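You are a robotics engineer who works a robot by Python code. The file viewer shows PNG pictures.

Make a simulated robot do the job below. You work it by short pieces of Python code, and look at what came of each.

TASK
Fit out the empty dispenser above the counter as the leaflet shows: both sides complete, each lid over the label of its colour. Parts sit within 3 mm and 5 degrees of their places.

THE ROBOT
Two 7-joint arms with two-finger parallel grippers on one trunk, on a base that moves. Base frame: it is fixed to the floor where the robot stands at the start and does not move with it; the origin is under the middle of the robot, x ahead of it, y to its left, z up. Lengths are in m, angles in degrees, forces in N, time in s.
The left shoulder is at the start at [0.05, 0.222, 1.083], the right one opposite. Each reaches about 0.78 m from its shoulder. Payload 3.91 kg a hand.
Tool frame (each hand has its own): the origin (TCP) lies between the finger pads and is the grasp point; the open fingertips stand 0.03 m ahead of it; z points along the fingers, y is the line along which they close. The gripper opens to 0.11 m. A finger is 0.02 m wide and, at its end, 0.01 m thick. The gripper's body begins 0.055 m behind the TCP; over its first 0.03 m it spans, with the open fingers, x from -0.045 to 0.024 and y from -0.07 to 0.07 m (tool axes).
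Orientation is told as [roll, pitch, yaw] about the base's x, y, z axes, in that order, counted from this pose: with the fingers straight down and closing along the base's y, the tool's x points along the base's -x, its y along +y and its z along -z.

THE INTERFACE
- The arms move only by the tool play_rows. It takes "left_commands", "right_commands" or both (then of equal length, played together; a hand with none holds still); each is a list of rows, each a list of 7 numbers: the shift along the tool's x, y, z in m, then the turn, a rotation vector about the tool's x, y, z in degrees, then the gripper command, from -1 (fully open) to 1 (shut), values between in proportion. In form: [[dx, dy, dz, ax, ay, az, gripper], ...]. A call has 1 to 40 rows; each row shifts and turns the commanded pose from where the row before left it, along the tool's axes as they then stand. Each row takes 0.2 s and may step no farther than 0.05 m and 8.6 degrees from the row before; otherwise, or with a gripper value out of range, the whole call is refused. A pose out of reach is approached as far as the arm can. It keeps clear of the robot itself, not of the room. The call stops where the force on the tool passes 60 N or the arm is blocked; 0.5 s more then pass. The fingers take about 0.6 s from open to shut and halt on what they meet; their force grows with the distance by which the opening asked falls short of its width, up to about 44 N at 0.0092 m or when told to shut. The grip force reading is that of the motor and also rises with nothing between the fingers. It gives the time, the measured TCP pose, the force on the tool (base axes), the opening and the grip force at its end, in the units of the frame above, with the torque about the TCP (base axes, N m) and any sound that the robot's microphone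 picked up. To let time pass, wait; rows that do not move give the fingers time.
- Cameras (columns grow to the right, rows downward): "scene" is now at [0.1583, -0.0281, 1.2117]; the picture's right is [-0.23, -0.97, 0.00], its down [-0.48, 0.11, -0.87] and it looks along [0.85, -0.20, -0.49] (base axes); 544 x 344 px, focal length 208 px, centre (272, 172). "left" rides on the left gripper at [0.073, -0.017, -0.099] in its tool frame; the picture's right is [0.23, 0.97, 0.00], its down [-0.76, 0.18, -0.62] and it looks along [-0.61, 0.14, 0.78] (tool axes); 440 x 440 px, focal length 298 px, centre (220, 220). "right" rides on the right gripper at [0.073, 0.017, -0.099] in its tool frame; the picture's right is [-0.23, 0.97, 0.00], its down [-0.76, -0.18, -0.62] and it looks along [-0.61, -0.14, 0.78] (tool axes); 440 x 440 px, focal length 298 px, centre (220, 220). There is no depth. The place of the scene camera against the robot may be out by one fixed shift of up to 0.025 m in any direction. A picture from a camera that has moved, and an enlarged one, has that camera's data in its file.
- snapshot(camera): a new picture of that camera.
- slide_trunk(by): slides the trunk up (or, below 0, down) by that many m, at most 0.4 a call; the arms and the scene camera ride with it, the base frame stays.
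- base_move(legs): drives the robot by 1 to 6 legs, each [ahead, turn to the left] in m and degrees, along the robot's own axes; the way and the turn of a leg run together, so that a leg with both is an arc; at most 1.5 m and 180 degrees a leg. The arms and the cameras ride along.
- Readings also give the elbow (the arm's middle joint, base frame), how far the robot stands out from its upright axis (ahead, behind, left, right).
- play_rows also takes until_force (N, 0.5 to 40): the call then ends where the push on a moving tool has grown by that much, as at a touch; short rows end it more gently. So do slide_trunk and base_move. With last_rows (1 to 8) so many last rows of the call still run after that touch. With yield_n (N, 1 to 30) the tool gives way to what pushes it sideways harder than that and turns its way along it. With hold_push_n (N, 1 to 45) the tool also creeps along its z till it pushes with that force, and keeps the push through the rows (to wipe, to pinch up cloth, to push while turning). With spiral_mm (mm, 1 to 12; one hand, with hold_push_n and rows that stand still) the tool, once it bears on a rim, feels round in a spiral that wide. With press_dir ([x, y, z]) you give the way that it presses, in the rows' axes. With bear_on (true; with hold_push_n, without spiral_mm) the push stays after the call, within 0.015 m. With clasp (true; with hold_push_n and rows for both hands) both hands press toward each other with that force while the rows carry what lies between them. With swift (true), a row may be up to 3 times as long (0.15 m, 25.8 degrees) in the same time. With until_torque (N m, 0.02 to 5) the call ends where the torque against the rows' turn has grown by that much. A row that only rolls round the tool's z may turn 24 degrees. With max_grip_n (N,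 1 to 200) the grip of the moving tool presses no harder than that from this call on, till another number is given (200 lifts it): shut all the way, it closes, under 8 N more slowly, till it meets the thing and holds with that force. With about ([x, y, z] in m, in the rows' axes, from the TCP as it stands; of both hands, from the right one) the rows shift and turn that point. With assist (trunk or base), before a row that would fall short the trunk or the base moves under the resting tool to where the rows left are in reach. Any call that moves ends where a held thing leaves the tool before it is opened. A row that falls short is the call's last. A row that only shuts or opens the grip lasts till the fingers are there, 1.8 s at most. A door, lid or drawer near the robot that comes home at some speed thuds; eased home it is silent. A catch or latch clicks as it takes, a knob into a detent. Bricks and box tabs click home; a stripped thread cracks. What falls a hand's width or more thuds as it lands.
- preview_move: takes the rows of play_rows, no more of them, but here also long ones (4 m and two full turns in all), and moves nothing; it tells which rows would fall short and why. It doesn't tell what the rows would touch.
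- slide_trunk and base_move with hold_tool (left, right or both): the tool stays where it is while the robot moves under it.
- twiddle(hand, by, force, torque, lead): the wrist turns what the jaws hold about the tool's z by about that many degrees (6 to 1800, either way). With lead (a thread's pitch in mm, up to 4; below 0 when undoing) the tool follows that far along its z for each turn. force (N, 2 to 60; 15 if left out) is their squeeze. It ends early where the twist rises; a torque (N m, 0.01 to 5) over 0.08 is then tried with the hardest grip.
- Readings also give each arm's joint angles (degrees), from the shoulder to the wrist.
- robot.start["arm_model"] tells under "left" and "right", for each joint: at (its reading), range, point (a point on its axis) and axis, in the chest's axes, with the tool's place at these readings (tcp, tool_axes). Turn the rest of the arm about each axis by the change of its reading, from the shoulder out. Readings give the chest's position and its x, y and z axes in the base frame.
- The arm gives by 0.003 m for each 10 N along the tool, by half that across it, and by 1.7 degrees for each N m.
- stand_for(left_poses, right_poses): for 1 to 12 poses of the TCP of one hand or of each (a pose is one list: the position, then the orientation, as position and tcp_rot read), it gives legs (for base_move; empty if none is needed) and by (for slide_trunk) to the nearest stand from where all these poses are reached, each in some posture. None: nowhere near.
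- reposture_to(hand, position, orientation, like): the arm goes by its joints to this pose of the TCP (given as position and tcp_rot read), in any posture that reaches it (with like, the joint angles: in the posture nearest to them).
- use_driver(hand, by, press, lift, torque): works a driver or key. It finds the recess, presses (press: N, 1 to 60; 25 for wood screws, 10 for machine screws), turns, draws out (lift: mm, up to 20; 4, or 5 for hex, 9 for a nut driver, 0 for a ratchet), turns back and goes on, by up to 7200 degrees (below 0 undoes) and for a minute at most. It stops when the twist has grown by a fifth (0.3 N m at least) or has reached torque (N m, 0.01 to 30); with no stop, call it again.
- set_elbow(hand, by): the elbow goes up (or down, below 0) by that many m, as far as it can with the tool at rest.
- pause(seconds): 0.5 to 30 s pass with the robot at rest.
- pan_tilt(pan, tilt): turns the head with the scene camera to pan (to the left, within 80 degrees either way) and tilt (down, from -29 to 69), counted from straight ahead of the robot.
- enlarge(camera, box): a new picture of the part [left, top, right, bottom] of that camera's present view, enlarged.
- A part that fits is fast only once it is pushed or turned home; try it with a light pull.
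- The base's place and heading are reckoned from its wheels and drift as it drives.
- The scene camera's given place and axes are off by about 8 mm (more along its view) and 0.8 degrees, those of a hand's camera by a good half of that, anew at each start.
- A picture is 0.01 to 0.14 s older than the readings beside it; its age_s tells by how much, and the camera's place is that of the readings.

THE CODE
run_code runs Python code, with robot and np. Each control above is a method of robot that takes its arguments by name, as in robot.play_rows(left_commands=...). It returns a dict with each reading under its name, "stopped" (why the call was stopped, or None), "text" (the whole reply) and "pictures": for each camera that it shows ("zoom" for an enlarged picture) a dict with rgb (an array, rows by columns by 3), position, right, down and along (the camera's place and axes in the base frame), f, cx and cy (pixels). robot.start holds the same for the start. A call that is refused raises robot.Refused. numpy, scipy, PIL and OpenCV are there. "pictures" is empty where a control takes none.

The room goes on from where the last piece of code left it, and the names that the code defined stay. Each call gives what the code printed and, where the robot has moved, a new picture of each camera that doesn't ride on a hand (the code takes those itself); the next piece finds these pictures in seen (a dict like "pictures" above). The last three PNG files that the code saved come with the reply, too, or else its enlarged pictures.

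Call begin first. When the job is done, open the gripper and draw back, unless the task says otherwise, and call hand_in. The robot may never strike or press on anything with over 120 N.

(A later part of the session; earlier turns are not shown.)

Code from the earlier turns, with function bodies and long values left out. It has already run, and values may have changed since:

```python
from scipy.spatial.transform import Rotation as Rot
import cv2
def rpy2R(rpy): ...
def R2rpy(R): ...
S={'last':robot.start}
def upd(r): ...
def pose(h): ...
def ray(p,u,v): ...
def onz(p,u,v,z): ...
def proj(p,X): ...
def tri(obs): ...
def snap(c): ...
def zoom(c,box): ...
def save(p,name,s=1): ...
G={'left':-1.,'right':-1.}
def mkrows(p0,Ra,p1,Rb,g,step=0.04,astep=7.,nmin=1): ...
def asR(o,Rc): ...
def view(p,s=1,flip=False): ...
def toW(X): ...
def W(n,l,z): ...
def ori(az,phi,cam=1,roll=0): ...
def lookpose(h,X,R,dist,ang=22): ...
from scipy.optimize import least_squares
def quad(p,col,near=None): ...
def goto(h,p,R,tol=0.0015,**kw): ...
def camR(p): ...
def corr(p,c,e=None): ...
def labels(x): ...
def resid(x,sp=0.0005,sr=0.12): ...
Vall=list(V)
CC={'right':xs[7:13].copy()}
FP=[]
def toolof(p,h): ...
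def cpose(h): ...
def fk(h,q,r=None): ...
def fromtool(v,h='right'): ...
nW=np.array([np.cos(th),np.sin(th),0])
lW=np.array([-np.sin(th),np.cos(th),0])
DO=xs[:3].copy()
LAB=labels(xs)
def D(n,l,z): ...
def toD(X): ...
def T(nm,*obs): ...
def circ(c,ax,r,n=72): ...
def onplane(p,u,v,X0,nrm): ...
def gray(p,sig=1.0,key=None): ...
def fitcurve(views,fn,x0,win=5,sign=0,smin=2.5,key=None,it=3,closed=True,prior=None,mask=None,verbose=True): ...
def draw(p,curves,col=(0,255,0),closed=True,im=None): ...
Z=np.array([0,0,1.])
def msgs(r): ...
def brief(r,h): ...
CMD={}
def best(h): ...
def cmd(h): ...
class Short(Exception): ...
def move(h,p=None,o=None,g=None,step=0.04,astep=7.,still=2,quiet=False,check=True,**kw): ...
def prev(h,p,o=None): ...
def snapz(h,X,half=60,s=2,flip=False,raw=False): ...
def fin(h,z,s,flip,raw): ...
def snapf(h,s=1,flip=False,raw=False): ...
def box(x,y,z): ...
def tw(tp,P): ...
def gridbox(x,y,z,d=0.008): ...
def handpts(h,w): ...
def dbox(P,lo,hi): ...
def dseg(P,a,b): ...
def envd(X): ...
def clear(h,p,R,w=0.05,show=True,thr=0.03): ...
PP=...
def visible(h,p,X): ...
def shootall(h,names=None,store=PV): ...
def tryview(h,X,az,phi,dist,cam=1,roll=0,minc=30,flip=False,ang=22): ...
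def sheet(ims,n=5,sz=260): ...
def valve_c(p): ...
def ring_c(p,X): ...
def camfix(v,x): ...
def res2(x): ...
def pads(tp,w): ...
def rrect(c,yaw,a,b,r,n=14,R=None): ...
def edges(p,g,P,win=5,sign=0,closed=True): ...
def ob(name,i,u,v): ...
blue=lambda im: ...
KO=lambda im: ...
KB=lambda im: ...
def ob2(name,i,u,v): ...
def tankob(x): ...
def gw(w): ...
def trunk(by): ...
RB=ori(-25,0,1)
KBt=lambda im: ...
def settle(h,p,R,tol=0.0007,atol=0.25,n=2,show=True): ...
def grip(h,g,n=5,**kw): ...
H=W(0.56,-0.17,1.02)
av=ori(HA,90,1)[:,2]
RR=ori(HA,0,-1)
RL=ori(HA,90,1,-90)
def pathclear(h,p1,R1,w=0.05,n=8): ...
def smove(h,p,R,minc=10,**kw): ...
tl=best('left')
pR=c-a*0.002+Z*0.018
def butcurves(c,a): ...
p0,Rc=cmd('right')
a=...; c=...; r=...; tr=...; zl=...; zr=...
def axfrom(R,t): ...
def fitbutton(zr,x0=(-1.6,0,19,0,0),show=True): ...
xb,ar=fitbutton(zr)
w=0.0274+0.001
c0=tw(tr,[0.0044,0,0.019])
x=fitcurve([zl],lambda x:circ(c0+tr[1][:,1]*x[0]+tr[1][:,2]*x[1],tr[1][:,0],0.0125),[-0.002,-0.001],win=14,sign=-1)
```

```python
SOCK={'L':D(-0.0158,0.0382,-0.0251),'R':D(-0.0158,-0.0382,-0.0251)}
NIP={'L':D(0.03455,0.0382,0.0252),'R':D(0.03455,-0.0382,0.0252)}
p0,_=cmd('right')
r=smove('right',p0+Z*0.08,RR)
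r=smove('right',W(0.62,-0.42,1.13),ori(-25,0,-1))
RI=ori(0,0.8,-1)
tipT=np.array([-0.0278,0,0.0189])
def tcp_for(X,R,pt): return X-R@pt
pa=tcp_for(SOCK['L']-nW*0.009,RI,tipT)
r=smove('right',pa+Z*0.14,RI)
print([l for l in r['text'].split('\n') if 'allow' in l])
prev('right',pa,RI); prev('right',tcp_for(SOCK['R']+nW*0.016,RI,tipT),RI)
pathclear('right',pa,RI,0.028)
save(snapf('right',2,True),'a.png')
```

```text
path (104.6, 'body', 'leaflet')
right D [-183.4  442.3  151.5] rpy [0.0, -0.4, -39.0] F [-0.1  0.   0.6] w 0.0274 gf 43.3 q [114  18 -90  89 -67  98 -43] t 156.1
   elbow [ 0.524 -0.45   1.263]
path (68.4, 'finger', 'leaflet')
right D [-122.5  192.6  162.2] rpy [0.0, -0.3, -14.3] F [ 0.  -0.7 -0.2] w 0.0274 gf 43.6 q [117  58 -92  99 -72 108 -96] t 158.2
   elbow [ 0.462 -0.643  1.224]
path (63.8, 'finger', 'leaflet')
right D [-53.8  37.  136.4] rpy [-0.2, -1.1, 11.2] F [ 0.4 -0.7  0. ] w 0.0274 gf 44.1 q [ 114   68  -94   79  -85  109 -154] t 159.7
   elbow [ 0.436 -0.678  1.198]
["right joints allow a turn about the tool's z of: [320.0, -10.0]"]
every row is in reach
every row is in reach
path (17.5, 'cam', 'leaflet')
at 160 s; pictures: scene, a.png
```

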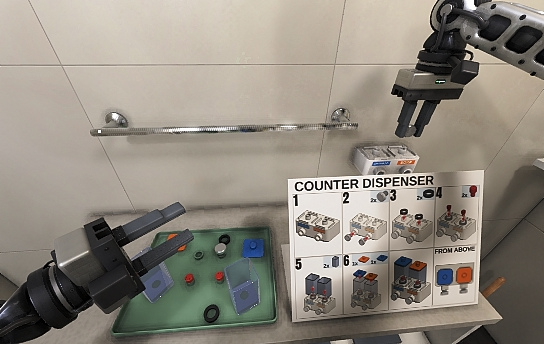

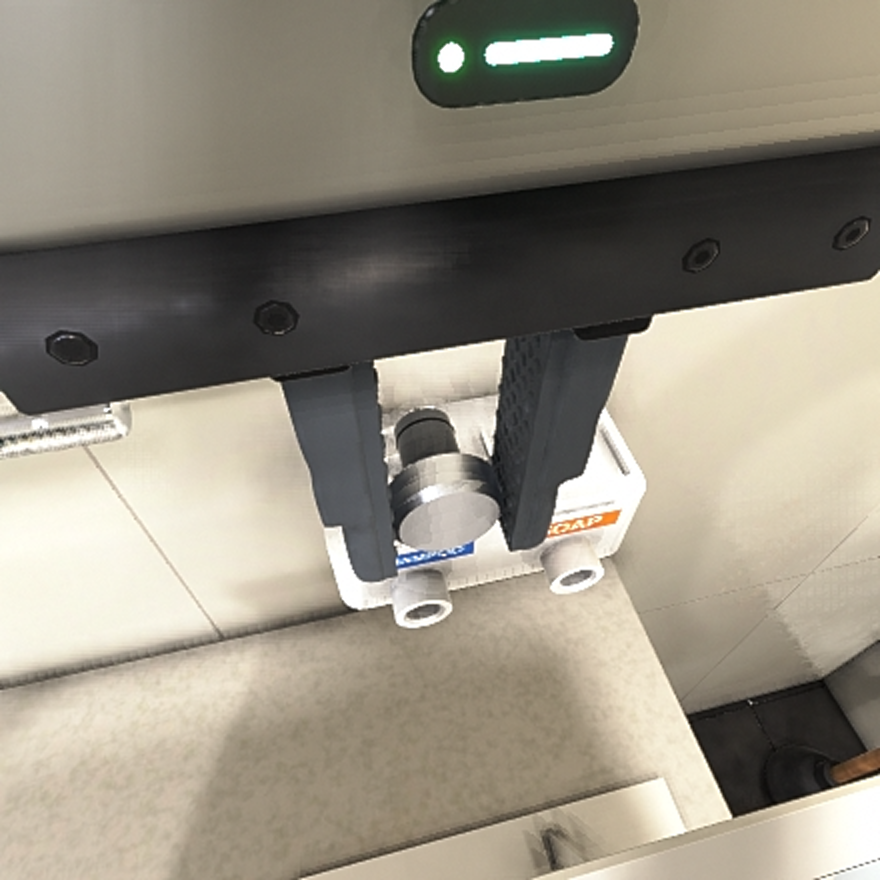

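```python
def line(a,b,n=25,m=0.06): return np.array([a+(b-a)*f for f in np.linspace(m,1-m,n)])
HELD={'right':[]}
def occl(z,P,extra=None):
    """True where the point is not hidden by fingers, body or the held part"""
    h=z['hand']; p,R=z['tool']; C=R.T@(z['position']-p); X=(P-p)@R; w=S['last'][h+'_grip_width']
    t=np.linspace(0,1,90); pts=(C+(X[:,None]-C)*t[None,:,None]).reshape(-1,3); q=pts.copy(); q[:,1]=np.abs(q[:,1])
    d=np.minimum(np.minimum(dbox(q,(-0.0105,w/2,0),(0.0105,w/2+0.011,0.03)),dbox(q,(-0.011,w/2,-0.06),(0.011,w/2+0.018,0.008))),dbox(q,(-0.045,-0.07,-0.1),(0.025,0.07,-0.055)))
    for lo,hi in HELD.get(h,[]): d=np.minimum(d,dbox(pts,lo,hi))
    return d.reshape(len(X),-1).min(1)>0.0015
def dispmodel(feats):
    M=[]
    if 'lab' in feats:
        for o,key in ((0,'b'),(4,'o')):
            for i in range(4): M.append((line(LAB[o+i],LAB[o+(i+1)%4],25 if i%2==0 else 10,0.06 if i%2==0 else 0.15),key,0,False))
    for s in 'LR':
        if 'sock' in feats or 'sock'+s in feats: M.append((circ(SOCK[s],nW,0.01359,48),'g',0,True))
        if 'nip'+s in feats: M.append((circ(NIP[s]-Z*0.00004,Z,0.00682,48),'g',1,True))
    return M
def locate(z,feats=('lab','sock'),wins=(14,6,3),show=True):
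    """returns z with its pose (and the tool's) corrected against the dispenser"""
    gs={'g':gray(z),'b':gray(z,1,lambda im:im[...,2]-im[...,0]),'o':gray(z,1,lambda im:im[...,0]-im[...,2])}
    M=dispmodel(feats); vis=[occl(z,m[0]) for m in M]; p0=z['tool'][0]
    def app(e):
        q=dict(z); eR=Rot.from_rotvec(e[3:],degrees=True).as_matrix(); q['position']=p0+e[:3]/1e3+eR@(z['position']-p0)
        for k in ('right','down','along'): q[k]=eR@z[k]
        q['tool']=(p0+e[:3]/1e3,eR@z['tool'][1]); return q
    e=np.zeros(6)
    for win in wins:
        q=app(e); E=[edges(q,gs[m[1]],m[0],win,m[2],m[3]) for m in M]
        oks=[v&(ed[2]>(2 if m[1]=='g' else 5)) for v,ed,m in zip(vis,E,M)]
        def f(e):
            q=app(e); return np.concatenate([((proj(q,m[0])-ed[0])*ed[1]).sum(1)[ok]/1.5 for m,ed,ok in zip(M,E,oks)]+[e/[1.5,1.5,1.5,.1,.1,.1]])
        s=least_squares(f,e,loss='soft_l1',f_scale=0.5);e=s.x
    q=app(e); q['model']=[m[0][ok] for m,ok in zip(M,oks) if ok.sum()>1]
    if show: print('locate',toW(e[:3]).round(2),e[3:].round(2),'n',len(s.fun)-6,'med',(1.5*np.median(np.abs(s.fun))).round(2))
    return q
def dots(z,curves,col=(0,255,0),im=None):
    im=z['rgb'].copy() if im is None else im
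    for P in curves:
        for u,v in np.atleast_2d(proj(z,P)): cv2.circle(im,(int(round((u-.5)*16)),int(round((v-.5)*16))),20,col,-1,cv2.LINE_AA,4)
    return im
HELD['right']=[((-0.0055,-0.0145,0.004),(0.005,0.0145,0.033)),((-0.028,-0.008,0.0105),(0,0.008,0.027))]
r=move('right',pa+Z*0.06,RI,step=0.02,until_force=6)
z=snapz('right',D(-0.005,0.0,-0.015),120,2,True); q=locate(z); save(dots(q,q['model']),'a.png')
r=move('right',pa,RI,step=0.01,until_force=6)
z=snapz('right',D(-0.005,0.01,-0.015),130,2,True); q=locate(z); save(dots(q,q['model']),'b.png')
print('tip rel socket',toW(tw(q['tool'],tipT)-SOCK['L'])*1e3)
```

```text
right D [-53.7  37.6  55. ] rpy [-0.2, -1.0, 11.2] F [-0.   0.3 -0.3] w 0.0274 gf 44.1 q [ 105   72  -96   85  -87   98 -152] t 163.5
locate [0.75 0.33 0.02] [ 0.02 -0.01 -0.01] n 53 med 0.1
right D [-51.2  37.4  -4.2] rpy [-0.2, -1.0, 11.1] F [ 0.   0.2 -0.1] w 0.0274 gf 44.2 q [  98   73  -98   86  -88   89 -152] t 166.6
locate [ 0.45  0.58 -0.83] [ 0.02  0.   -0.01] n 31 med 0.13
tip rel socket [-7.0383 -0.0287  1.4281]
at 167 s; pictures: scene, a.png, b.png
```

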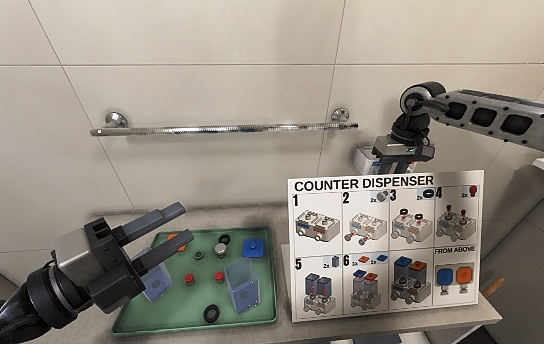

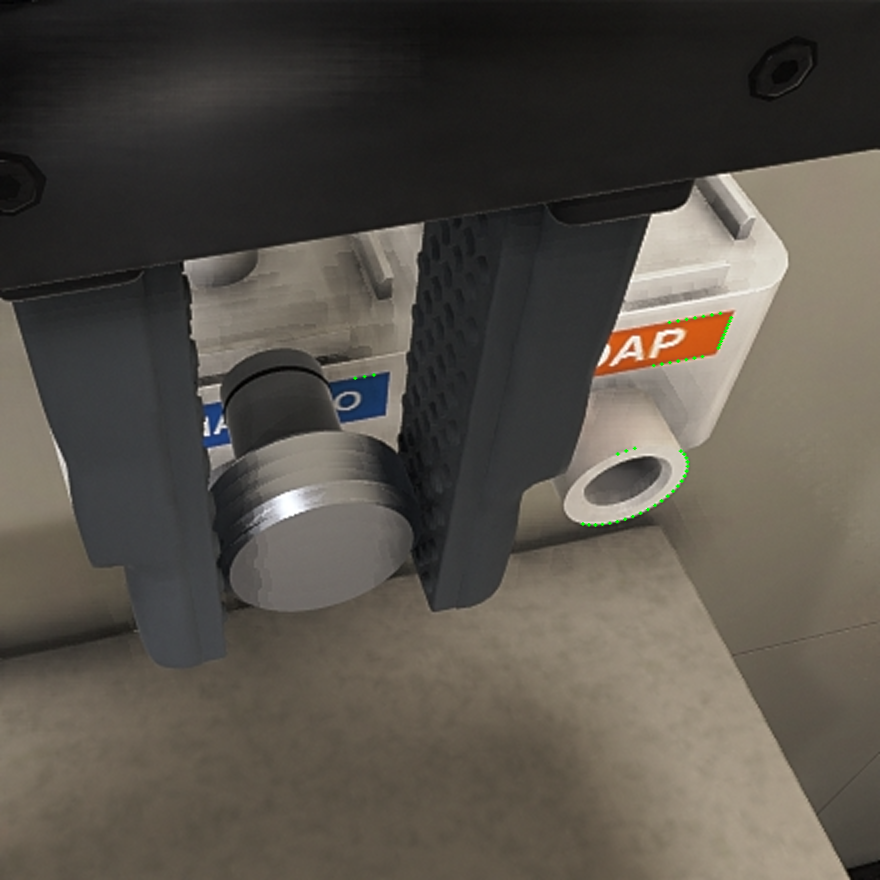

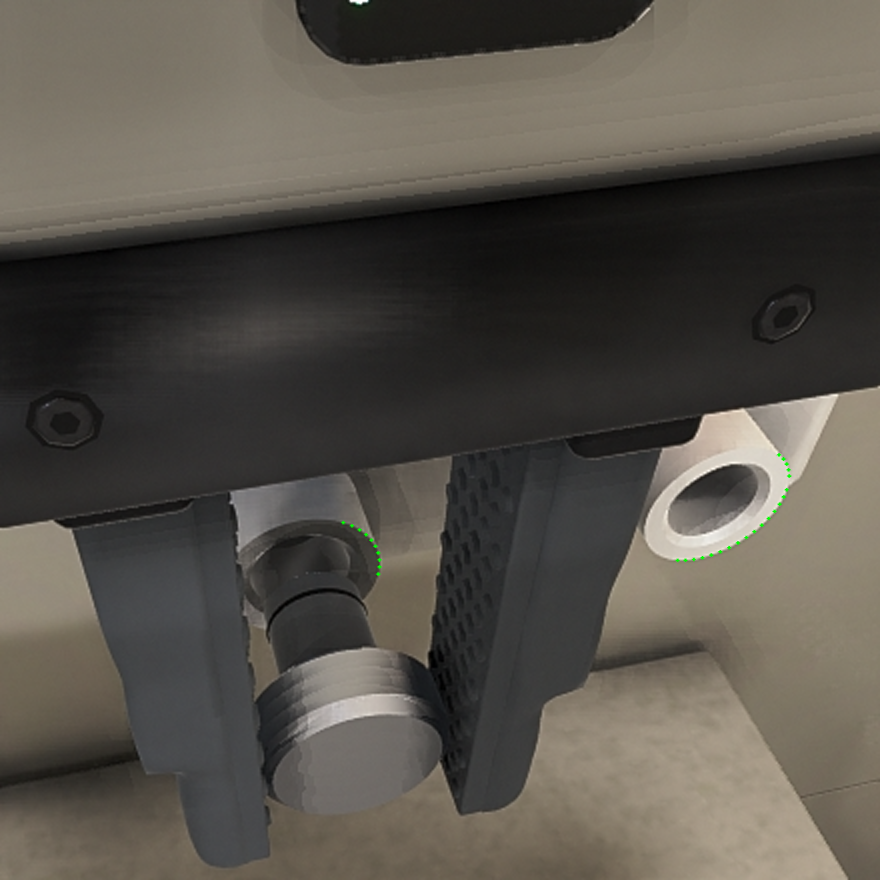

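```python
def occl(z,P,mg=0.0006):
    h=z['hand']; p,R=z['tool']; C=R.T@(z['position']-p); X=(P-p)@R; w=S['last'][h+'_grip_width']
    t=np.linspace(0,1,150); pts=(C+(X[:,None]-C)*t[None,:,None]).reshape(-1,3); q=pts.copy(); q[:,1]=np.abs(q[:,1])
    d=np.minimum(np.minimum(dbox(q,(-0.0102,w/2,0),(0.0102,w/2+0.0105,0.03)),dbox(q,(-0.0102,w/2,-0.06),(0.0102,w/2+0.016,0.008))),dbox(q,(-0.024,-0.065,-0.1),(0.02,0.065,-0.056)))
    for c,a,r_,L in HELD.get(h,[]):
        rel=pts-np.array(c); s=rel@np.array(a); rad=np.linalg.norm(rel-np.outer(s,a),axis=1); d=np.minimum(d,np.maximum(rad-r_,np.maximum(-s,s-L)))
    return d.reshape(len(X),-1).min(1)>mg
HELD['right']=[((0.0047,0,0.0185),(-1,0,0),0.0145,0.0105),((0,0,0.0187),(-1,0,0),0.0083,0.028)]
def dispmodel(feats):
    M=[]
    if 'lab' in feats:
        for o,key in ((0,'b'),(4,'o')):
            for i in range(4): M.append((line(LAB[o+i],LAB[o+(i+1)%4],25 if i%2==0 else 10,0.06 if i%2==0 else 0.15),key,0,False))
    for s in 'LR':
        if 'sock' in feats or 'sock'+s in feats: M.append((circ(SOCK[s],nW,0.01359,64),'g',0,True))
        if 'nip'+s in feats: M.append((circ(NIP[s]-Z*0.00004,Z,0.00682,48),'g',1,True))
    return M
q=locate(z); e=toW(tw(q['tool'],tipT)-SOCK['L']); print('tip rel socket',e*1e3); save(dots(q,q['model']),'a.png')
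def nudge(h,d,R=None,**kw):
    p0,Rc=cmd(h); return move(h,p0+np.array(d),Rc if R is None else R,check=False,**kw)
r=nudge('right',W(-0.003-e[0],-e[1],-e[2]),step=0.003)
z=snapz('right',D(-0.005,0.01,-0.015),130,2,True); q=locate(z); e=toW(tw(q['tool'],tipT)-SOCK['L']); print('tip rel socket',e*1e3); save(dots(q,q['model']),'b.png')
```

```text
locate [ 0.47  0.61 -0.78] [ 0.05  0.02 -0.02] n 75 med 0.15
tip rel socket [-7.023   0.0052  1.4785]
right D [-47.9  36.8  -5.9] rpy [-0.2, -1.0, 11.2] F [0.6 0.2 0.3] w 0.0274 gf 44.3 q [  98   73  -98   85  -88   88 -153] t 167.5
locate [ 0.35  0.38 -0.38] [ 0.07  0.02 -0.05] n 89 med 0.15
tip rel socket [-3.2604  0.1203 -0.072 ]
at 168 s; pictures: scene, a.png, b.png
```

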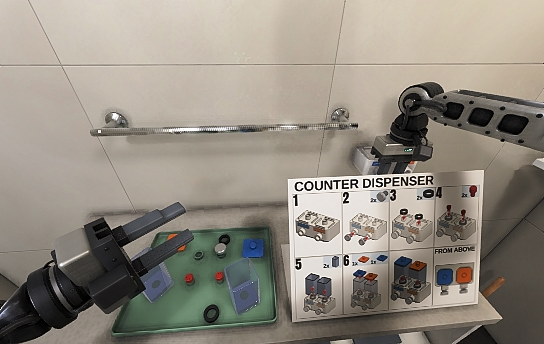

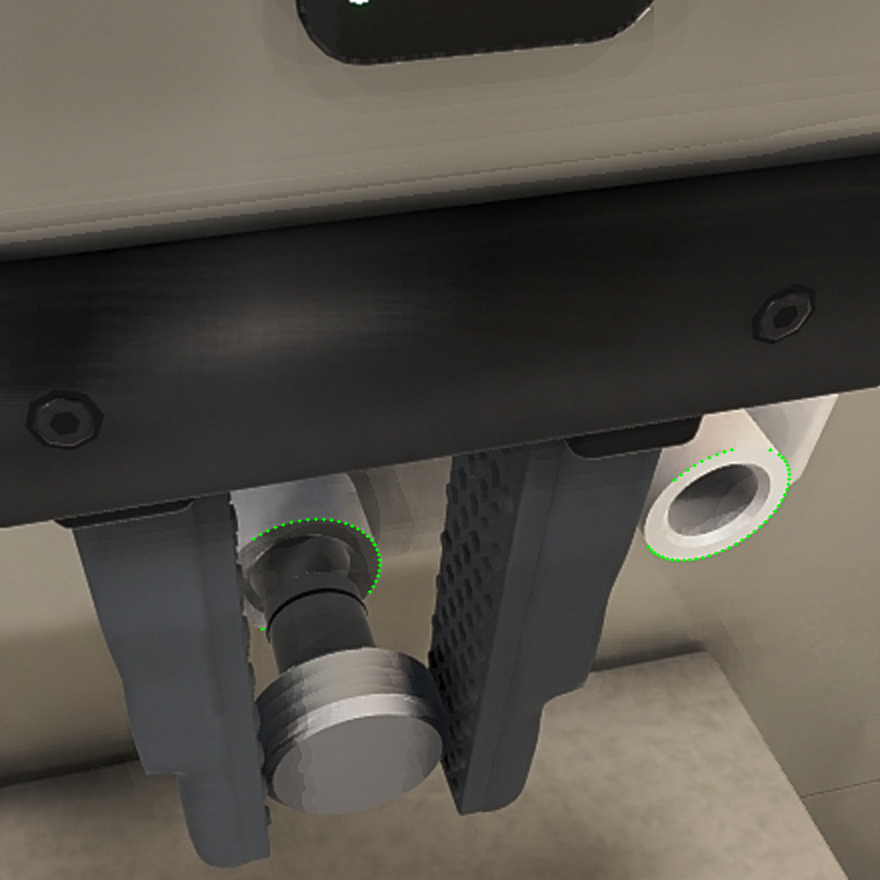

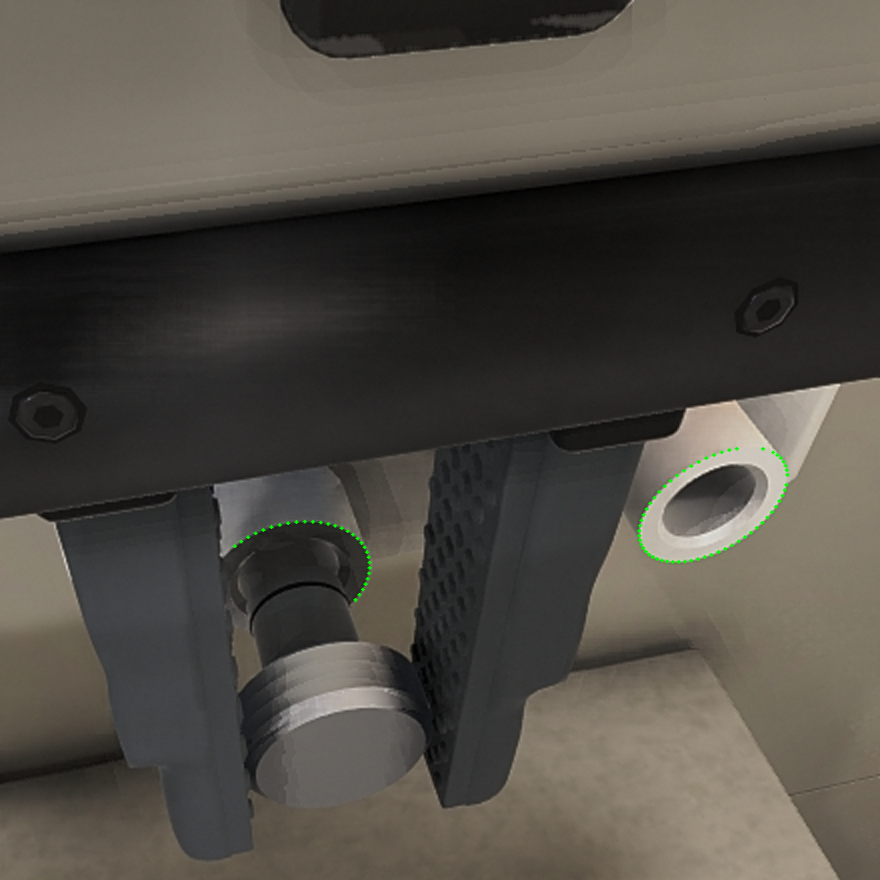

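```python
def force(r,h): return toW(r.get(h+'_mean force',r[h+'_wrist_force']))
def creep(h,d,n,step,fmax,show=True):
    d=np.array(d)/np.linalg.norm(d); tot=0
    for i in range(n):
        p0,Rc=cmd(h); s=Rc.T@d*step
        r=upd(robot.play_rows(**{h+'_commands':[[*map(float,s),0,0,0,G[h]]]+[[0,0,0,0,0,0,G[h]]]*3}))
        CMD[h]=None if r['stopped'] else (p0+d*step,Rc); tot+=step; F=force(r,h)
        if show: print('%.1f'%(tot*1e3),(toD(r[h+'_position'])*1e3).round(1),'F',F.round(1),'T',toW(r[h+'_torque']).round(2),r[h+'_grip_width'],msgs(r))
        if r['stopped'] or np.linalg.norm(F)>fmax: break
    return r
r=creep('right',nW,14,0.0015,7)
z=snapz('right',D(-0.005,0.01,-0.015),130,2,True); q=locate(z); e=toW(tw(q['tool'],tipT)-SOCK['L']); print('tip rel socket',e*1e3); save(dots(q,q['model']),'b.png')
```

```text
1.5 [-46.5  37.1  -6.1] F [ 0.2  0.1 -0.2] T [-0.01 -0.02  0.02] 0.0274 []
3.0 [-44.7  36.8  -6.1] F [ 0.1  0.2 -0.1] T [-0.02 -0.03  0.05] 0.0274 []
4.5 [-43.2  36.8  -5.5] F [-0.1 -0.3 -0.2] T [0.02 0.01 0.02] 0.0274 []
6.0 [-42.7  36.1  -5.4] F [-0.   0.4  0.1] T [-0.   -0.02 -0.03] 0.0274 []
7.5 [-40.3  37.3  -6. ] F [-0.3  0.1 -0.1] T [0.   0.02 0.  ] 0.0274 []
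9.0 [-38.8  38.5  -4.6] F [ 0.2  0.1 -0.3] T [ 0.01 -0.01 -0.01] 0.0274 []
10.5 [-38.2  37.4  -5. ] F [ 0.1 -0.1  0.3] T [-0.04  0.05  0.  ] 0.0274 []
12.0 [-35.8  34.9  -4.5] F [-0.1  0.1 -0.4] T [-0.   -0.01 -0.01] 0.0274 []
13.5 [-34.9  36.   -5.6] F [-0.1  0.6 -0.5] T [ 0.01 -0.01  0.01] 0.0274 []
15.0 [-32.5  37.7  -6. ] F [-0.1  0.5  0.2] T [-0.01  0.    0.03] 0.0274 []
16.5 [-32.6  36.7  -6.6] F [0.  0.3 0.1] T [ 0.02 -0.01  0.02] 0.0274 []
18.0 [-30.3  37.3  -6.3] F [-0.2  0.3 -0.1] T [-0.   -0.01  0.01] 0.0274 []
19.5 [-30.4  37.6  -6.5] F [-4.2  1.  -0.6] T [-0.02 -0.08 -0.02] 0.0274 ['heard: snap']
21.0 [-30.4  37.6  -6.5] F [-8.4  1.3  0.5] T [ 0.08 -0.08 -0.07] 0.0274 []
locate [ 0.15 -0.14 -0.53] [ 0.12  0.05 -0.06] n 125 med 0.12
tip rel socket [14.2333 -0.2676  0.2118]
at 180 s; pictures: scene, b.png
```

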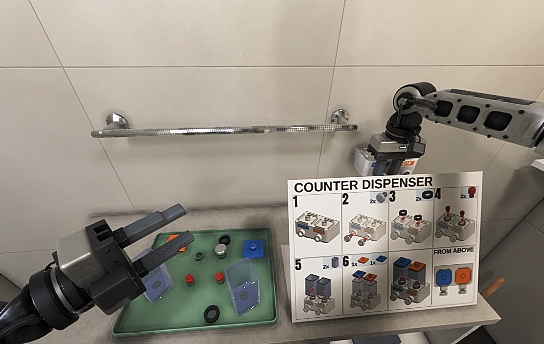

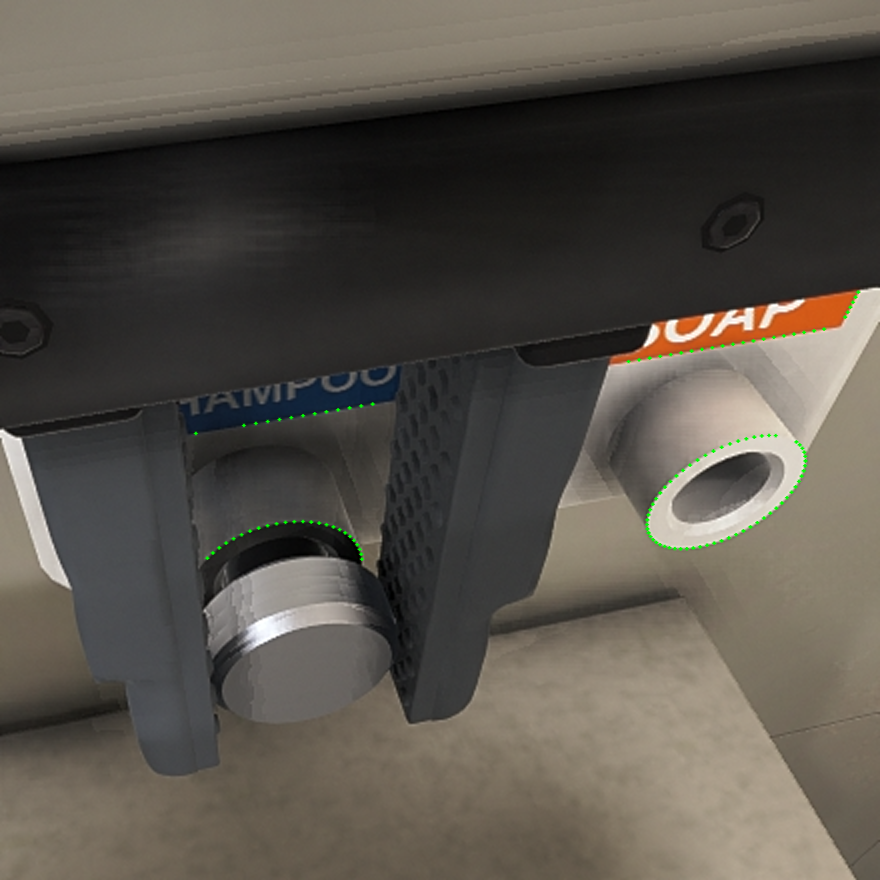

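```python
r=nudge('right',-nW*0.003,step=0.0015,still=3)
r=creep('right',-nW,3,0.0007,2.5)
F=force(r,'right')
if F[0]>1.5:
    r=nudge('right',nW*F[0]*0.00035,still=3)
    r=grip('right',gw(0.042),5)
    r=nudge('right',-nW*0.008,quiet=True)
    r=nudge('right',Z*0.14,step=0.02,until_force=8)
    HELD['right']=[]
    z=snapz('right',D(-0.02,0.0,-0.02),80,2,True); save(z,'a.png')
```

```text
right D [-31.5  37.6  -5.1] rpy [-0.2, -0.9, 11.0] F [-3.3  0.4 -1.4] w 0.0274 gf 43.7 q [  98   70  -99   80  -88   87 -155] t 181.2
0.7 [-31.5  37.6  -5.1] F [-2.6  1.2 -1.9] T [ 0.03  0.   -0.05] 0.0274 []
at 182 s; pictures: scene
```

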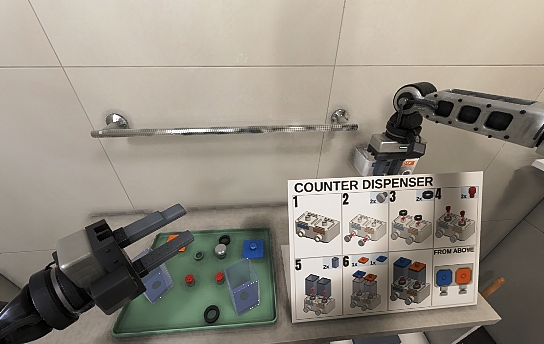

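```python
def pulltest(h,d,fp=2.5,step=0.001,n=10):
    d=np.array(d)/np.linalg.norm(d)
    for i in range(n):
        r=creep(h,d,1,step,99); f=-force(r,h)@toW(d)
        if f>fp: return f
    return f
f=pulltest('right',-nW); print(f)
z=snapz('right',D(-0.005,0.01,-0.015),130,2,True); HELD['right']=[((0.0047,0,0.0185),(-1,0,0),0.0145,0.0105),((0,0,0.0187),(-1,0,0),0.0083,0.028)]
q=locate(z); e=toW(tw(q['tool'],tipT)-SOCK['L']); print('tip rel socket',e*1e3)
if f>2.5:
    r=nudge('right',nW*0.0015,still=3)
    r=grip('right',gw(0.042),5)
    r=nudge('right',-nW*0.008,quiet=True)
    r=nudge('right',Z*0.14,step=0.02,until_force=8)
    HELD['right']=[]
    z=snapz('right',D(-0.02,0.0,-0.02),80,2,True); save(z,'a.png')
```

```text
1.0 [-31.5  37.5  -5.1] F [ 0.3  2.5 -2.4] T [ 0.03  0.04 -0.06] 0.0274 []
1.0 [-31.6  37.7  -5.1] F [ 2.9  0.1 -1.1] T [ 0.02 -0.   -0.03] 0.0274 []
2.870785994297485
locate [ 0.87 -0.25 -1.58] [0.02 0.02 0.01] n 125 med 0.15
tip rel socket [13.783  -0.028  -0.0246]
right D [-31.6  37.6  -5.1] rpy [-0.1, -1.0, 11.1] F [-0.1  2.4 -2.4] w 0.0274 gf 44.4 q [  97   70  -99   80  -88   87 -155] t 184.8
right D [-32.1  37.3  -5. ] rpy [-0.1, -1.0, 11.1] F [-0.2  0.5 -0.5] w 0.0424 gf 0.0 q [  98   70  -99   80  -88   88 -155] t 186.2
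right D [-40.6  36.8 135. ] rpy [-0.1, -1.0, 11.1] F [-0.1 -0.2  0. ] w 0.0424 gf 0.0 q [ 114   66  -95   75  -85  108 -156] t 193.1
at 193 s; pictures: scene, a.png
```

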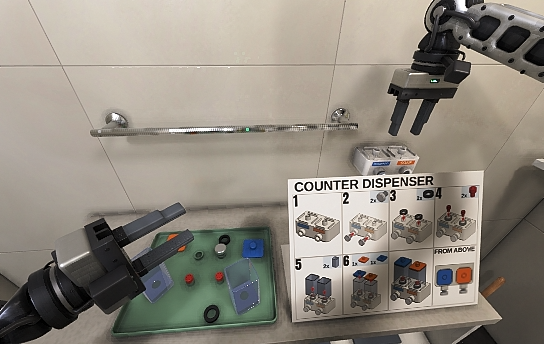

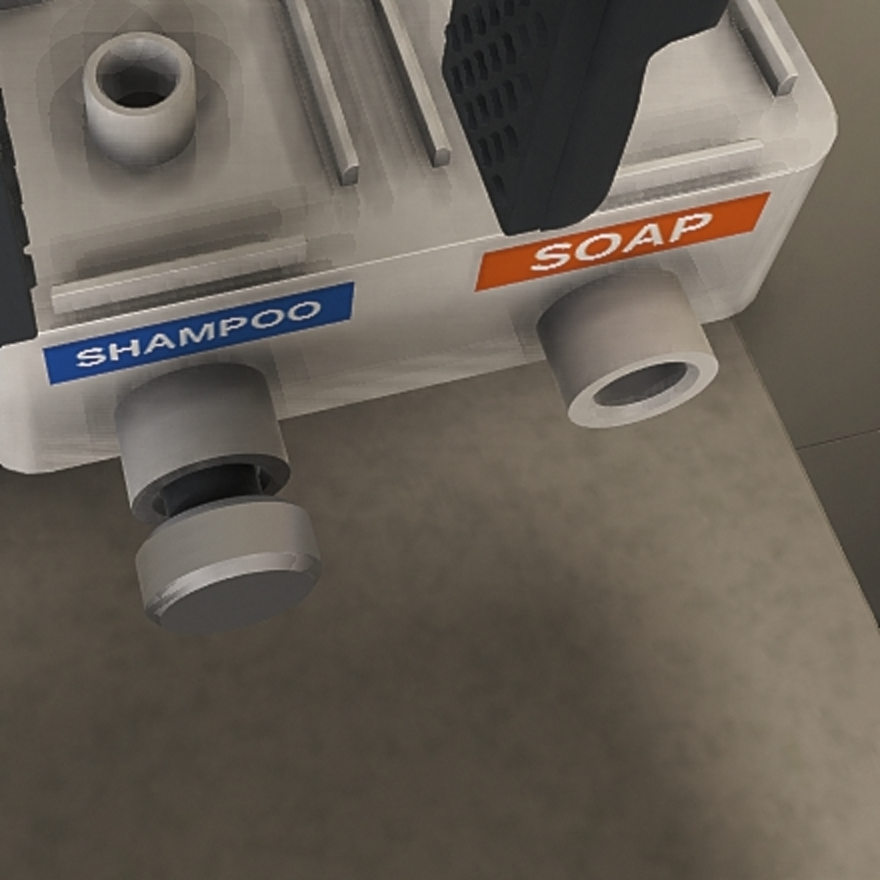

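```python
r=smove('left',W(0.60,-0.08,1.0),RB,g=gw(0.046))
pg=PP['butR']+[0,0,-0.008+0.03]
clear('left',pg,RB,0.046)
r=smove('left',pg+Z*0.09,RB)
r=smove('left',pg+Z*0.03,RB); settle('left',pg+Z*0.03,RB,tol=0.001,n=1)
z=snapz('left',PP['butR'],70,2)
x=fitcurve([z],lambda x:circ([x[0],x[1],PP['butR'][2]],Z,0.0145),PP['butR'][:2],win=15,sign=-1,key=KBt); print((x-PP['butR'][:2])*1e3)
save(draw(z,[circ(PP['butR'],Z,0.0145)]+pads(z['tool'],0.046),closed=False),'a.png')
```

```text
path (39.7, 'cam', 'rail')
left D [-142.7  531.6   32.6] rpy [-0.1, -0.2, 166.3] F [-0.   0.  -0.1] w 0.0457 gf 0.1 q [ 87  16 -78  81 -94 101  24] t 196.8
   elbow [0.401 0.12  1.135]
[(32.3, 'body', 'tankR')]
path (5.9, 'cam', 'rail')
Traceback (most recent call last):
  File "code54", line 5, in <module>
    r=smove('left',pg+Z*0.09,RB)
  File "code44", line 8, in smove
    if pathclear(h,np.array(p),R,w)<minc: raise Short('too close')
                                          ^^^^^^^^^^^^^^^^^^^^^^^^
Short: too close
at 197 s; pictures: scene
```

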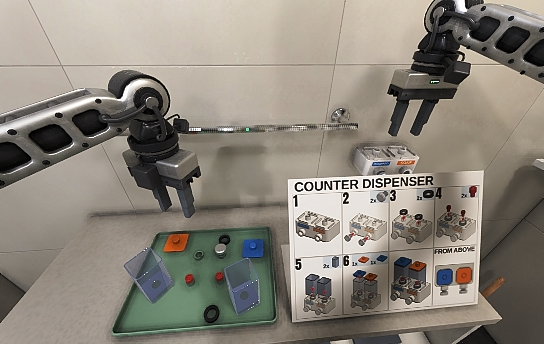

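```python
sA=seen['scene']
r1=view(FP[0],1); 
# rail's right end: scene now, and the right camera's earlier view (V[1] pose)
vb=view(fromtool(dict(Vall[1],f=297.6,cx=220,cy=220),'right'),2); vb=corr(vb,CC['right'])
X,res=tri([(sA,357.5,126),(vb,200,208)]); print('rail end',toD(X)*1e3,res*1e3)
for uv in [(200,208),(0,252)]: print(toD(onz(vb,*uv,X[2]))*1e3)
print(toD(onplane(sA,92,133,X,nW))*1e3)
print('dia',40/vb['f']*np.linalg.norm(X-vb['position']))
```

```text
rail end [ 10.9258 122.1203 101.1685] [3.0149 3.0149]
[ 15.1058 124.7286 101.1685]
[ 18.7138 230.2589 101.1685]
[ 10.9258 719.0513 103.754 ]
dia 0.020447748135229028
at 197 s; pictures: none, as the robot has not moved
```

```python
_envd=envd
def envd(X):
    o=_envd(X); P=(X-DO)@np.stack([nW,lW,Z],1)
    o['rail']=np.minimum(dbox(P,(0.004,0.121,0.089),(0.028,0.73,0.113)),dbox(P,(0.02,0.125,0.075),(0.08,0.175,0.125))); return o
RB=ori(-60,0,1)
clear('left',pg,RB,0.046)
r=smove('left',W(0.60,-0.12,0.91),RB)
r=smove('left',pg+Z*0.03,RB); settle('left',pg+Z*0.03,RB,tol=0.001,n=1)
z=snapz('left',PP['butR'],70,2)
x=fitcurve([z],lambda x:circ([x[0],x[1],PP['butR'][2]],Z,0.0145),PP['butR'][:2],win=15,sign=-1,key=KBt); print((x-PP['butR'][:2])*1e3)
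save(draw(z,[circ(PP['butR'],Z,0.0145)]+pads(z['tool'],0.046),closed=False),'a.png')
```

```text
[(30.2, 'body', 'tankR')]
path (30.2, 'cam', 'rail')
left D [-140.7  490.9  -57.8] rpy [0.0, 0.0, 131.1] F [ 0.5 -0.4 -0.4] w 0.0457 gf 0.1 q [  80   11  -84   79 -100   92   -8] t 198.4
   elbow [0.407 0.092 1.096]
path (44.9, 'finger', 'tankR')
left D [-104.3  476.5 -120.2] rpy [0.1, 0.0, 131.2] F [ 0.3  0.1 -0.2] w 0.0457 gf 0.0 q [  75    2  -88   60 -104   84  -16] t 199.4
   elbow [0.419 0.047 1.073]
settled [-0.4 -0.4  0.3] [-0.05 -0.01  0.14]
  pts 59 med res 0.52
[ 0.28   -0.7178]
at 200 s; pictures: scene, a.png
```

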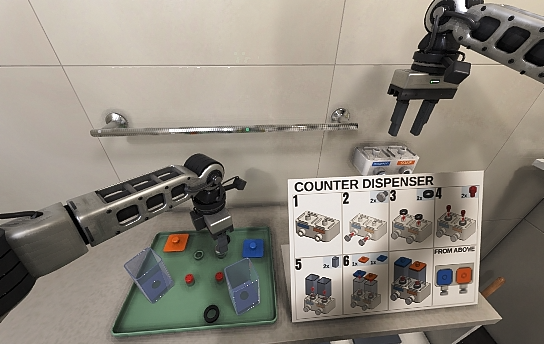

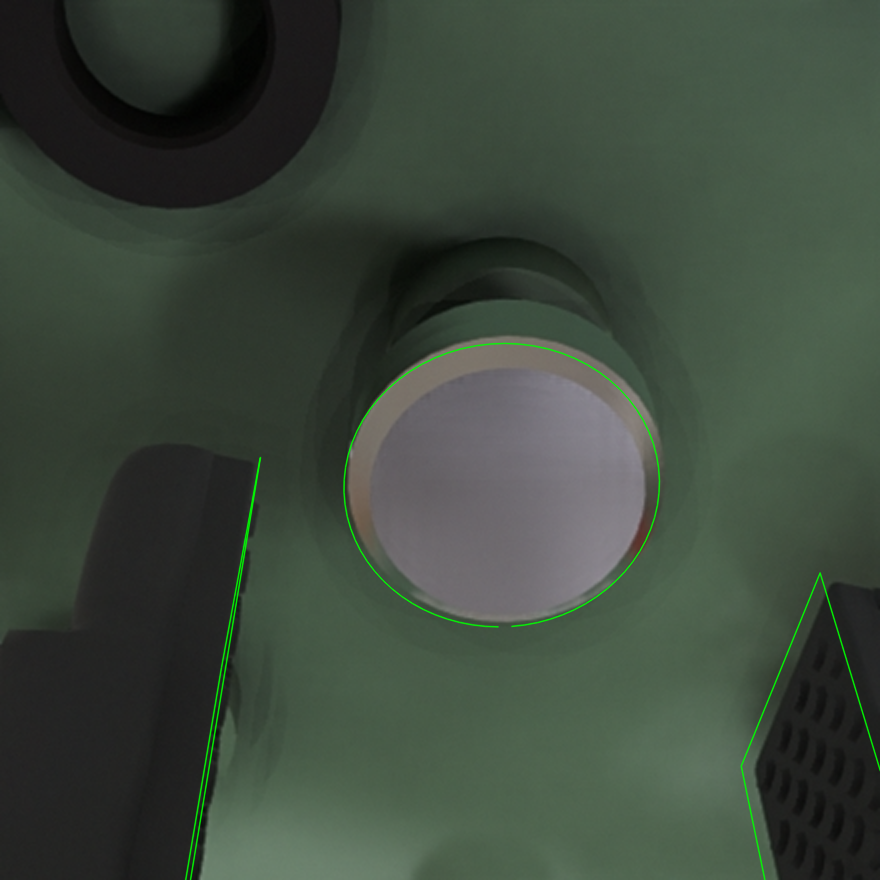

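```python
cB_=np.r_[x,PP['butR'][2]]; pg=cB_+[0,0,-0.008+0.0305]
r=move('left',pg,RB,step=0.01,until_force=6)
r=grip('left',1,7,max_grip_n=30)
assert 0.025<r['left_grip_width']<0.03
tpg=best('left'); bl=tpg[1].T@(cB_-tpg[0]); print(bl)
r=move('left',pg+[0,0,0.02],RB,step=0.005,until_force=12)
r=smove('left',W(0.61,-0.13,0.90),RB)
r=smove('left',W(0.58,-0.08,1.0),RB)
r=smove('left',H-av*0.0275,RL)
r=smove('right',W(0.62,-0.42,1.13),ori(-25,0,-1),g=gw(0.048))
r=smove('right',H+[0,0,0.018+0.09],RR)
tl=best('left'); c=tw(tl,[0,0,bl[2]+0.004]); a=tl[1][:,2]; print(toW(c),toW(a))
pR=c-a*0.002+Z*0.018
r=move('right',pR+Z*0.03,RR); settle('right',pR+Z*0.03,RR,tol=0.001,n=1)
zr=snapz('right',c,80,2); zl=snapz('left',c,100,2)
save(draw(zr,butcurves(c,a)),'a.png');save(draw(zl,butcurves(c,a)),'b.png')
```

```text
left D [-106.7  476.  -152.6] rpy [0.0, 0.1, 131.2] F [ 0.  -0.2 -0.1] w 0.0457 gf 0.1 q [  72    1  -89   58 -105   81  -17] t 201.7
left D [-106.9  475.1 -151.4] rpy [0.0, 0.1, 131.2] F [-0.1  0.   1.8] w 0.0276 gf 27.2 q [  72    1  -89   58 -105   81  -17] t 203.9
[-0.     -0.0016  0.0229]
left D [-105.8  476.4 -132.4] rpy [0.1, 0.0, 131.3] F [-0.4  0.2 -0.1] w 0.0276 gf 27.8 q [  74    2  -88   60 -104   83  -16] t 205.5
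path (40.3, 'body', 'tankR')
left D [-133.2  484.1  -68.4] rpy [0.1, 0.0, 131.3] F [-0.8  0.5  0.8] w 0.0276 gf 27.8 q [  80    9  -85   75 -101   90   -9] t 206.5
   elbow [0.412 0.084 1.095]
path (48.5, 'cam', 'rail')
left D [-163.9  532.7   29.7] rpy [0.1, -0.1, 131.3] F [-0.3  0.   0.7] w 0.0276 gf 27.7 q [ 88  20 -79  88 -92 100  -7] t 207.5
   elbow [0.392 0.135 1.138]
path (66.5, 'cam', 'rail')
left D [-200.7  463.2   50.6] rpy [90.0, 0.1, -129.0] F [ 0.6  0.4 -0. ] w 0.0276 gf 28.1 q [  30   40  -49  124 -116   17   78] t 211.6
   elbow [0.216 0.19  0.948]
path (48.9, 'finger', 'rail')
right D [-123.1  191.7  163.2] rpy [-0.1, -0.2, -14.1] F [-0.3  0.6  0.2] w 0.0483 gf 0.1 q [117  58 -92 100 -72 108 -96] t 213.2
   elbow [ 0.464 -0.643  1.224]
path (72.7, 'finger', 'leaflet')
right D [-182.1  442.2  160.1] rpy [-0.2, -0.3, -39.1] F [ 0.1  0.9 -0.2] w 0.0483 gf 0.0 q [117  18 -93  88 -64  97 -44] t 215.1
   elbow [ 0.519 -0.452  1.277]
[ 0.558  -0.1691  1.0189] [ 0.6409 -0.7676 -0.0001]
right D [-187.3  445.2   97.9] rpy [-0.2, -0.4, -38.9] F [ 0.6 -0.4 -0.6] w 0.0483 gf 0.0 q [113  19 -97  94 -69  90 -42] t 215.9
settled [ 0.9 -0.5  0.2] [ 0.16 -0.13 -0.01]
at 217 s; pictures: scene, a.png, b.png
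```

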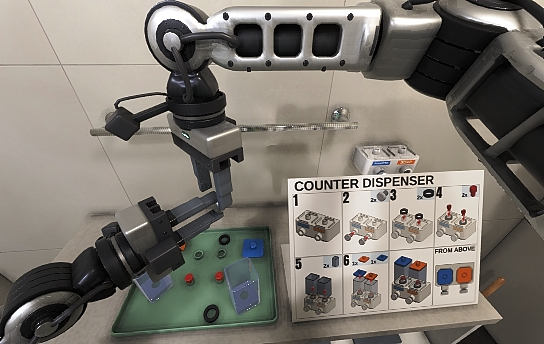

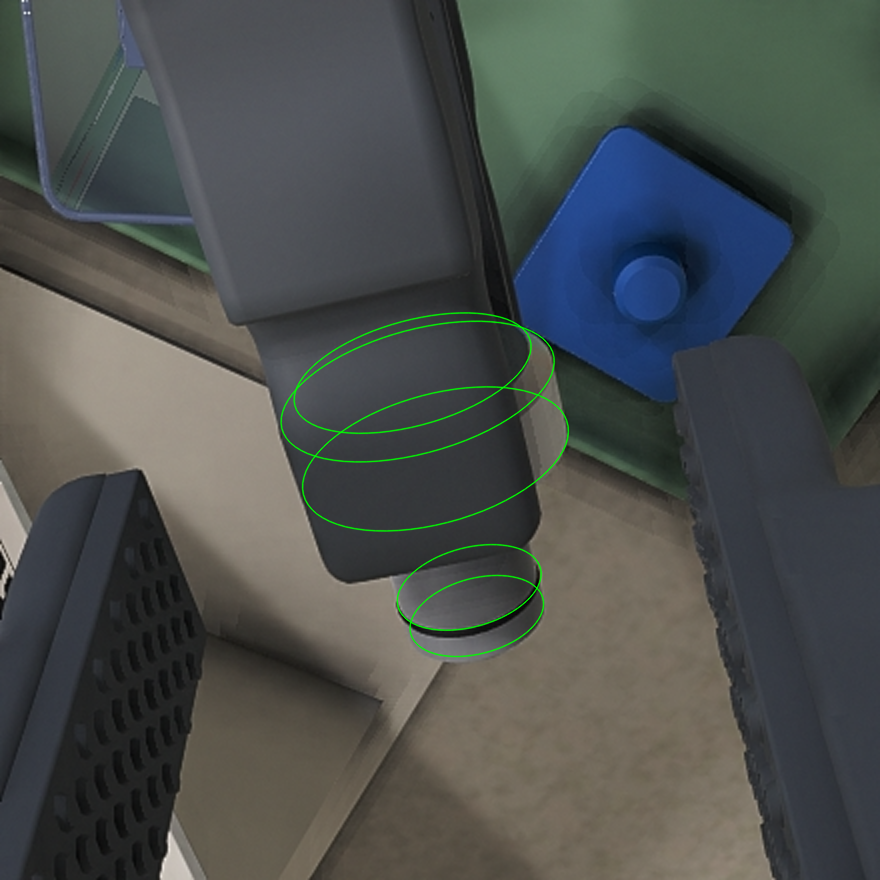

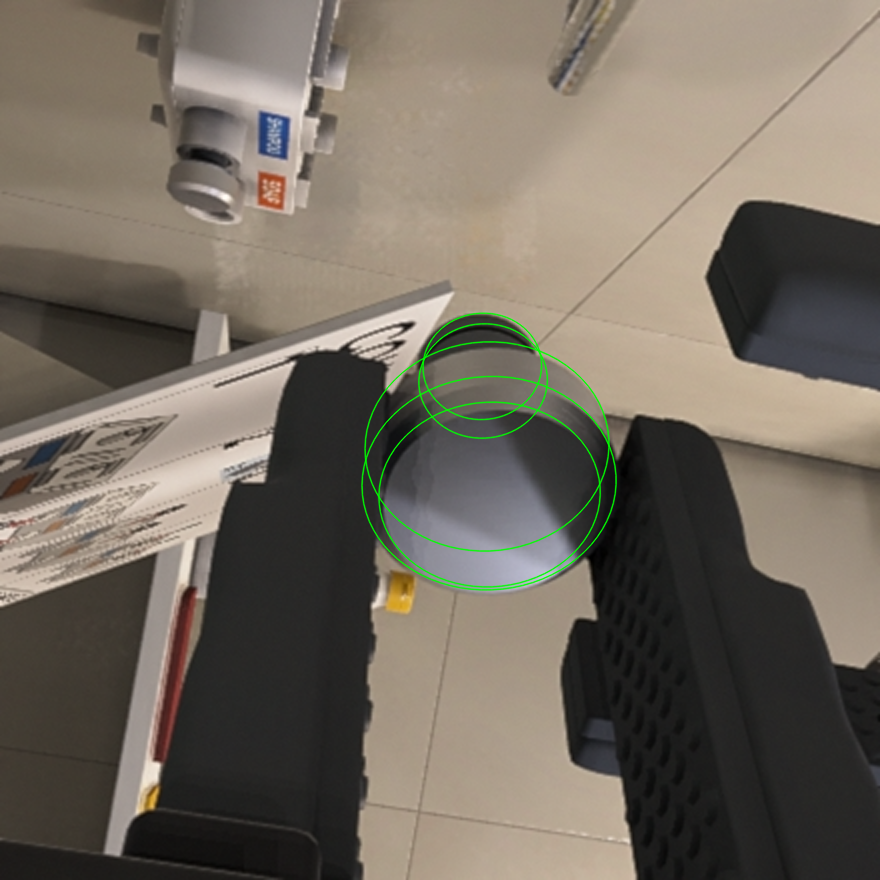

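```python
r=move('right',pR,RR,step=0.01,until_force=5)
r=grip('right',1,7,max_grip_n=200); brief(r,'left')
assert 0.024<r['right_grip_width']<0.030
r=grip('left',gw(0.05),5)
pl,Rl=cmd('left')
r=move('left',pl-Rl[:,2]*0.06,Rl,step=0.02)
tr=best('right'); c=tw(tr,[-0.0016,0,0.019]); a=-tr[1][:,0]
zr=snapz('right',c+a*0.008,60,2); zl=snapz('left',c,50,2)
xb,ar=fitbutton(zr,(-1.6,0,18.5,0,0)); save(draw(zr,ar,closed=False),'a.png'); save(zl,'b.png')
```

```text
right D [-184.5  442.6   68.4] rpy [0.3, 0.0, -38.9] F [-0.2 -0.6 -0.1] w 0.0483 gf 0.0 q [110  20 -99  96 -72  86 -41] t 218.4
right D [-185.   442.2   68.5] rpy [0.2, 0.0, -38.9] F [-0.7 -0.7  0.1] w 0.0272 gf 44.0 q [110  20 -99  96 -72  86 -41] t 220.2
left D [-200.4  463.4   49.6] rpy [90.0, 0.2, -129.0] F [ 1.   0.9 -0.1] w 0.0276 gf 28.0 q [  30   40  -49  124 -117   18   78] t 220.2
left D [-200.4  463.5   49.7] rpy [90.0, 0.2, -129.0] F [0.2 0.2 0. ] w 0.0506 gf 0.0 q [  30   40  -49  124 -117   18   78] t 221.6
left D [-238.4  508.6   49.5] rpy [89.9, 0.1, -128.9] F [-0.4 -0.2 -0.1] w 0.0506 gf 0.0 q [ 37  59 -60 130 -94   3  64] t 223.0
button in tool [-0.46  0.01 17.18  0.05  2.4  21.31] 0.28
at 223 s; pictures: scene, a.png, b.png
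```

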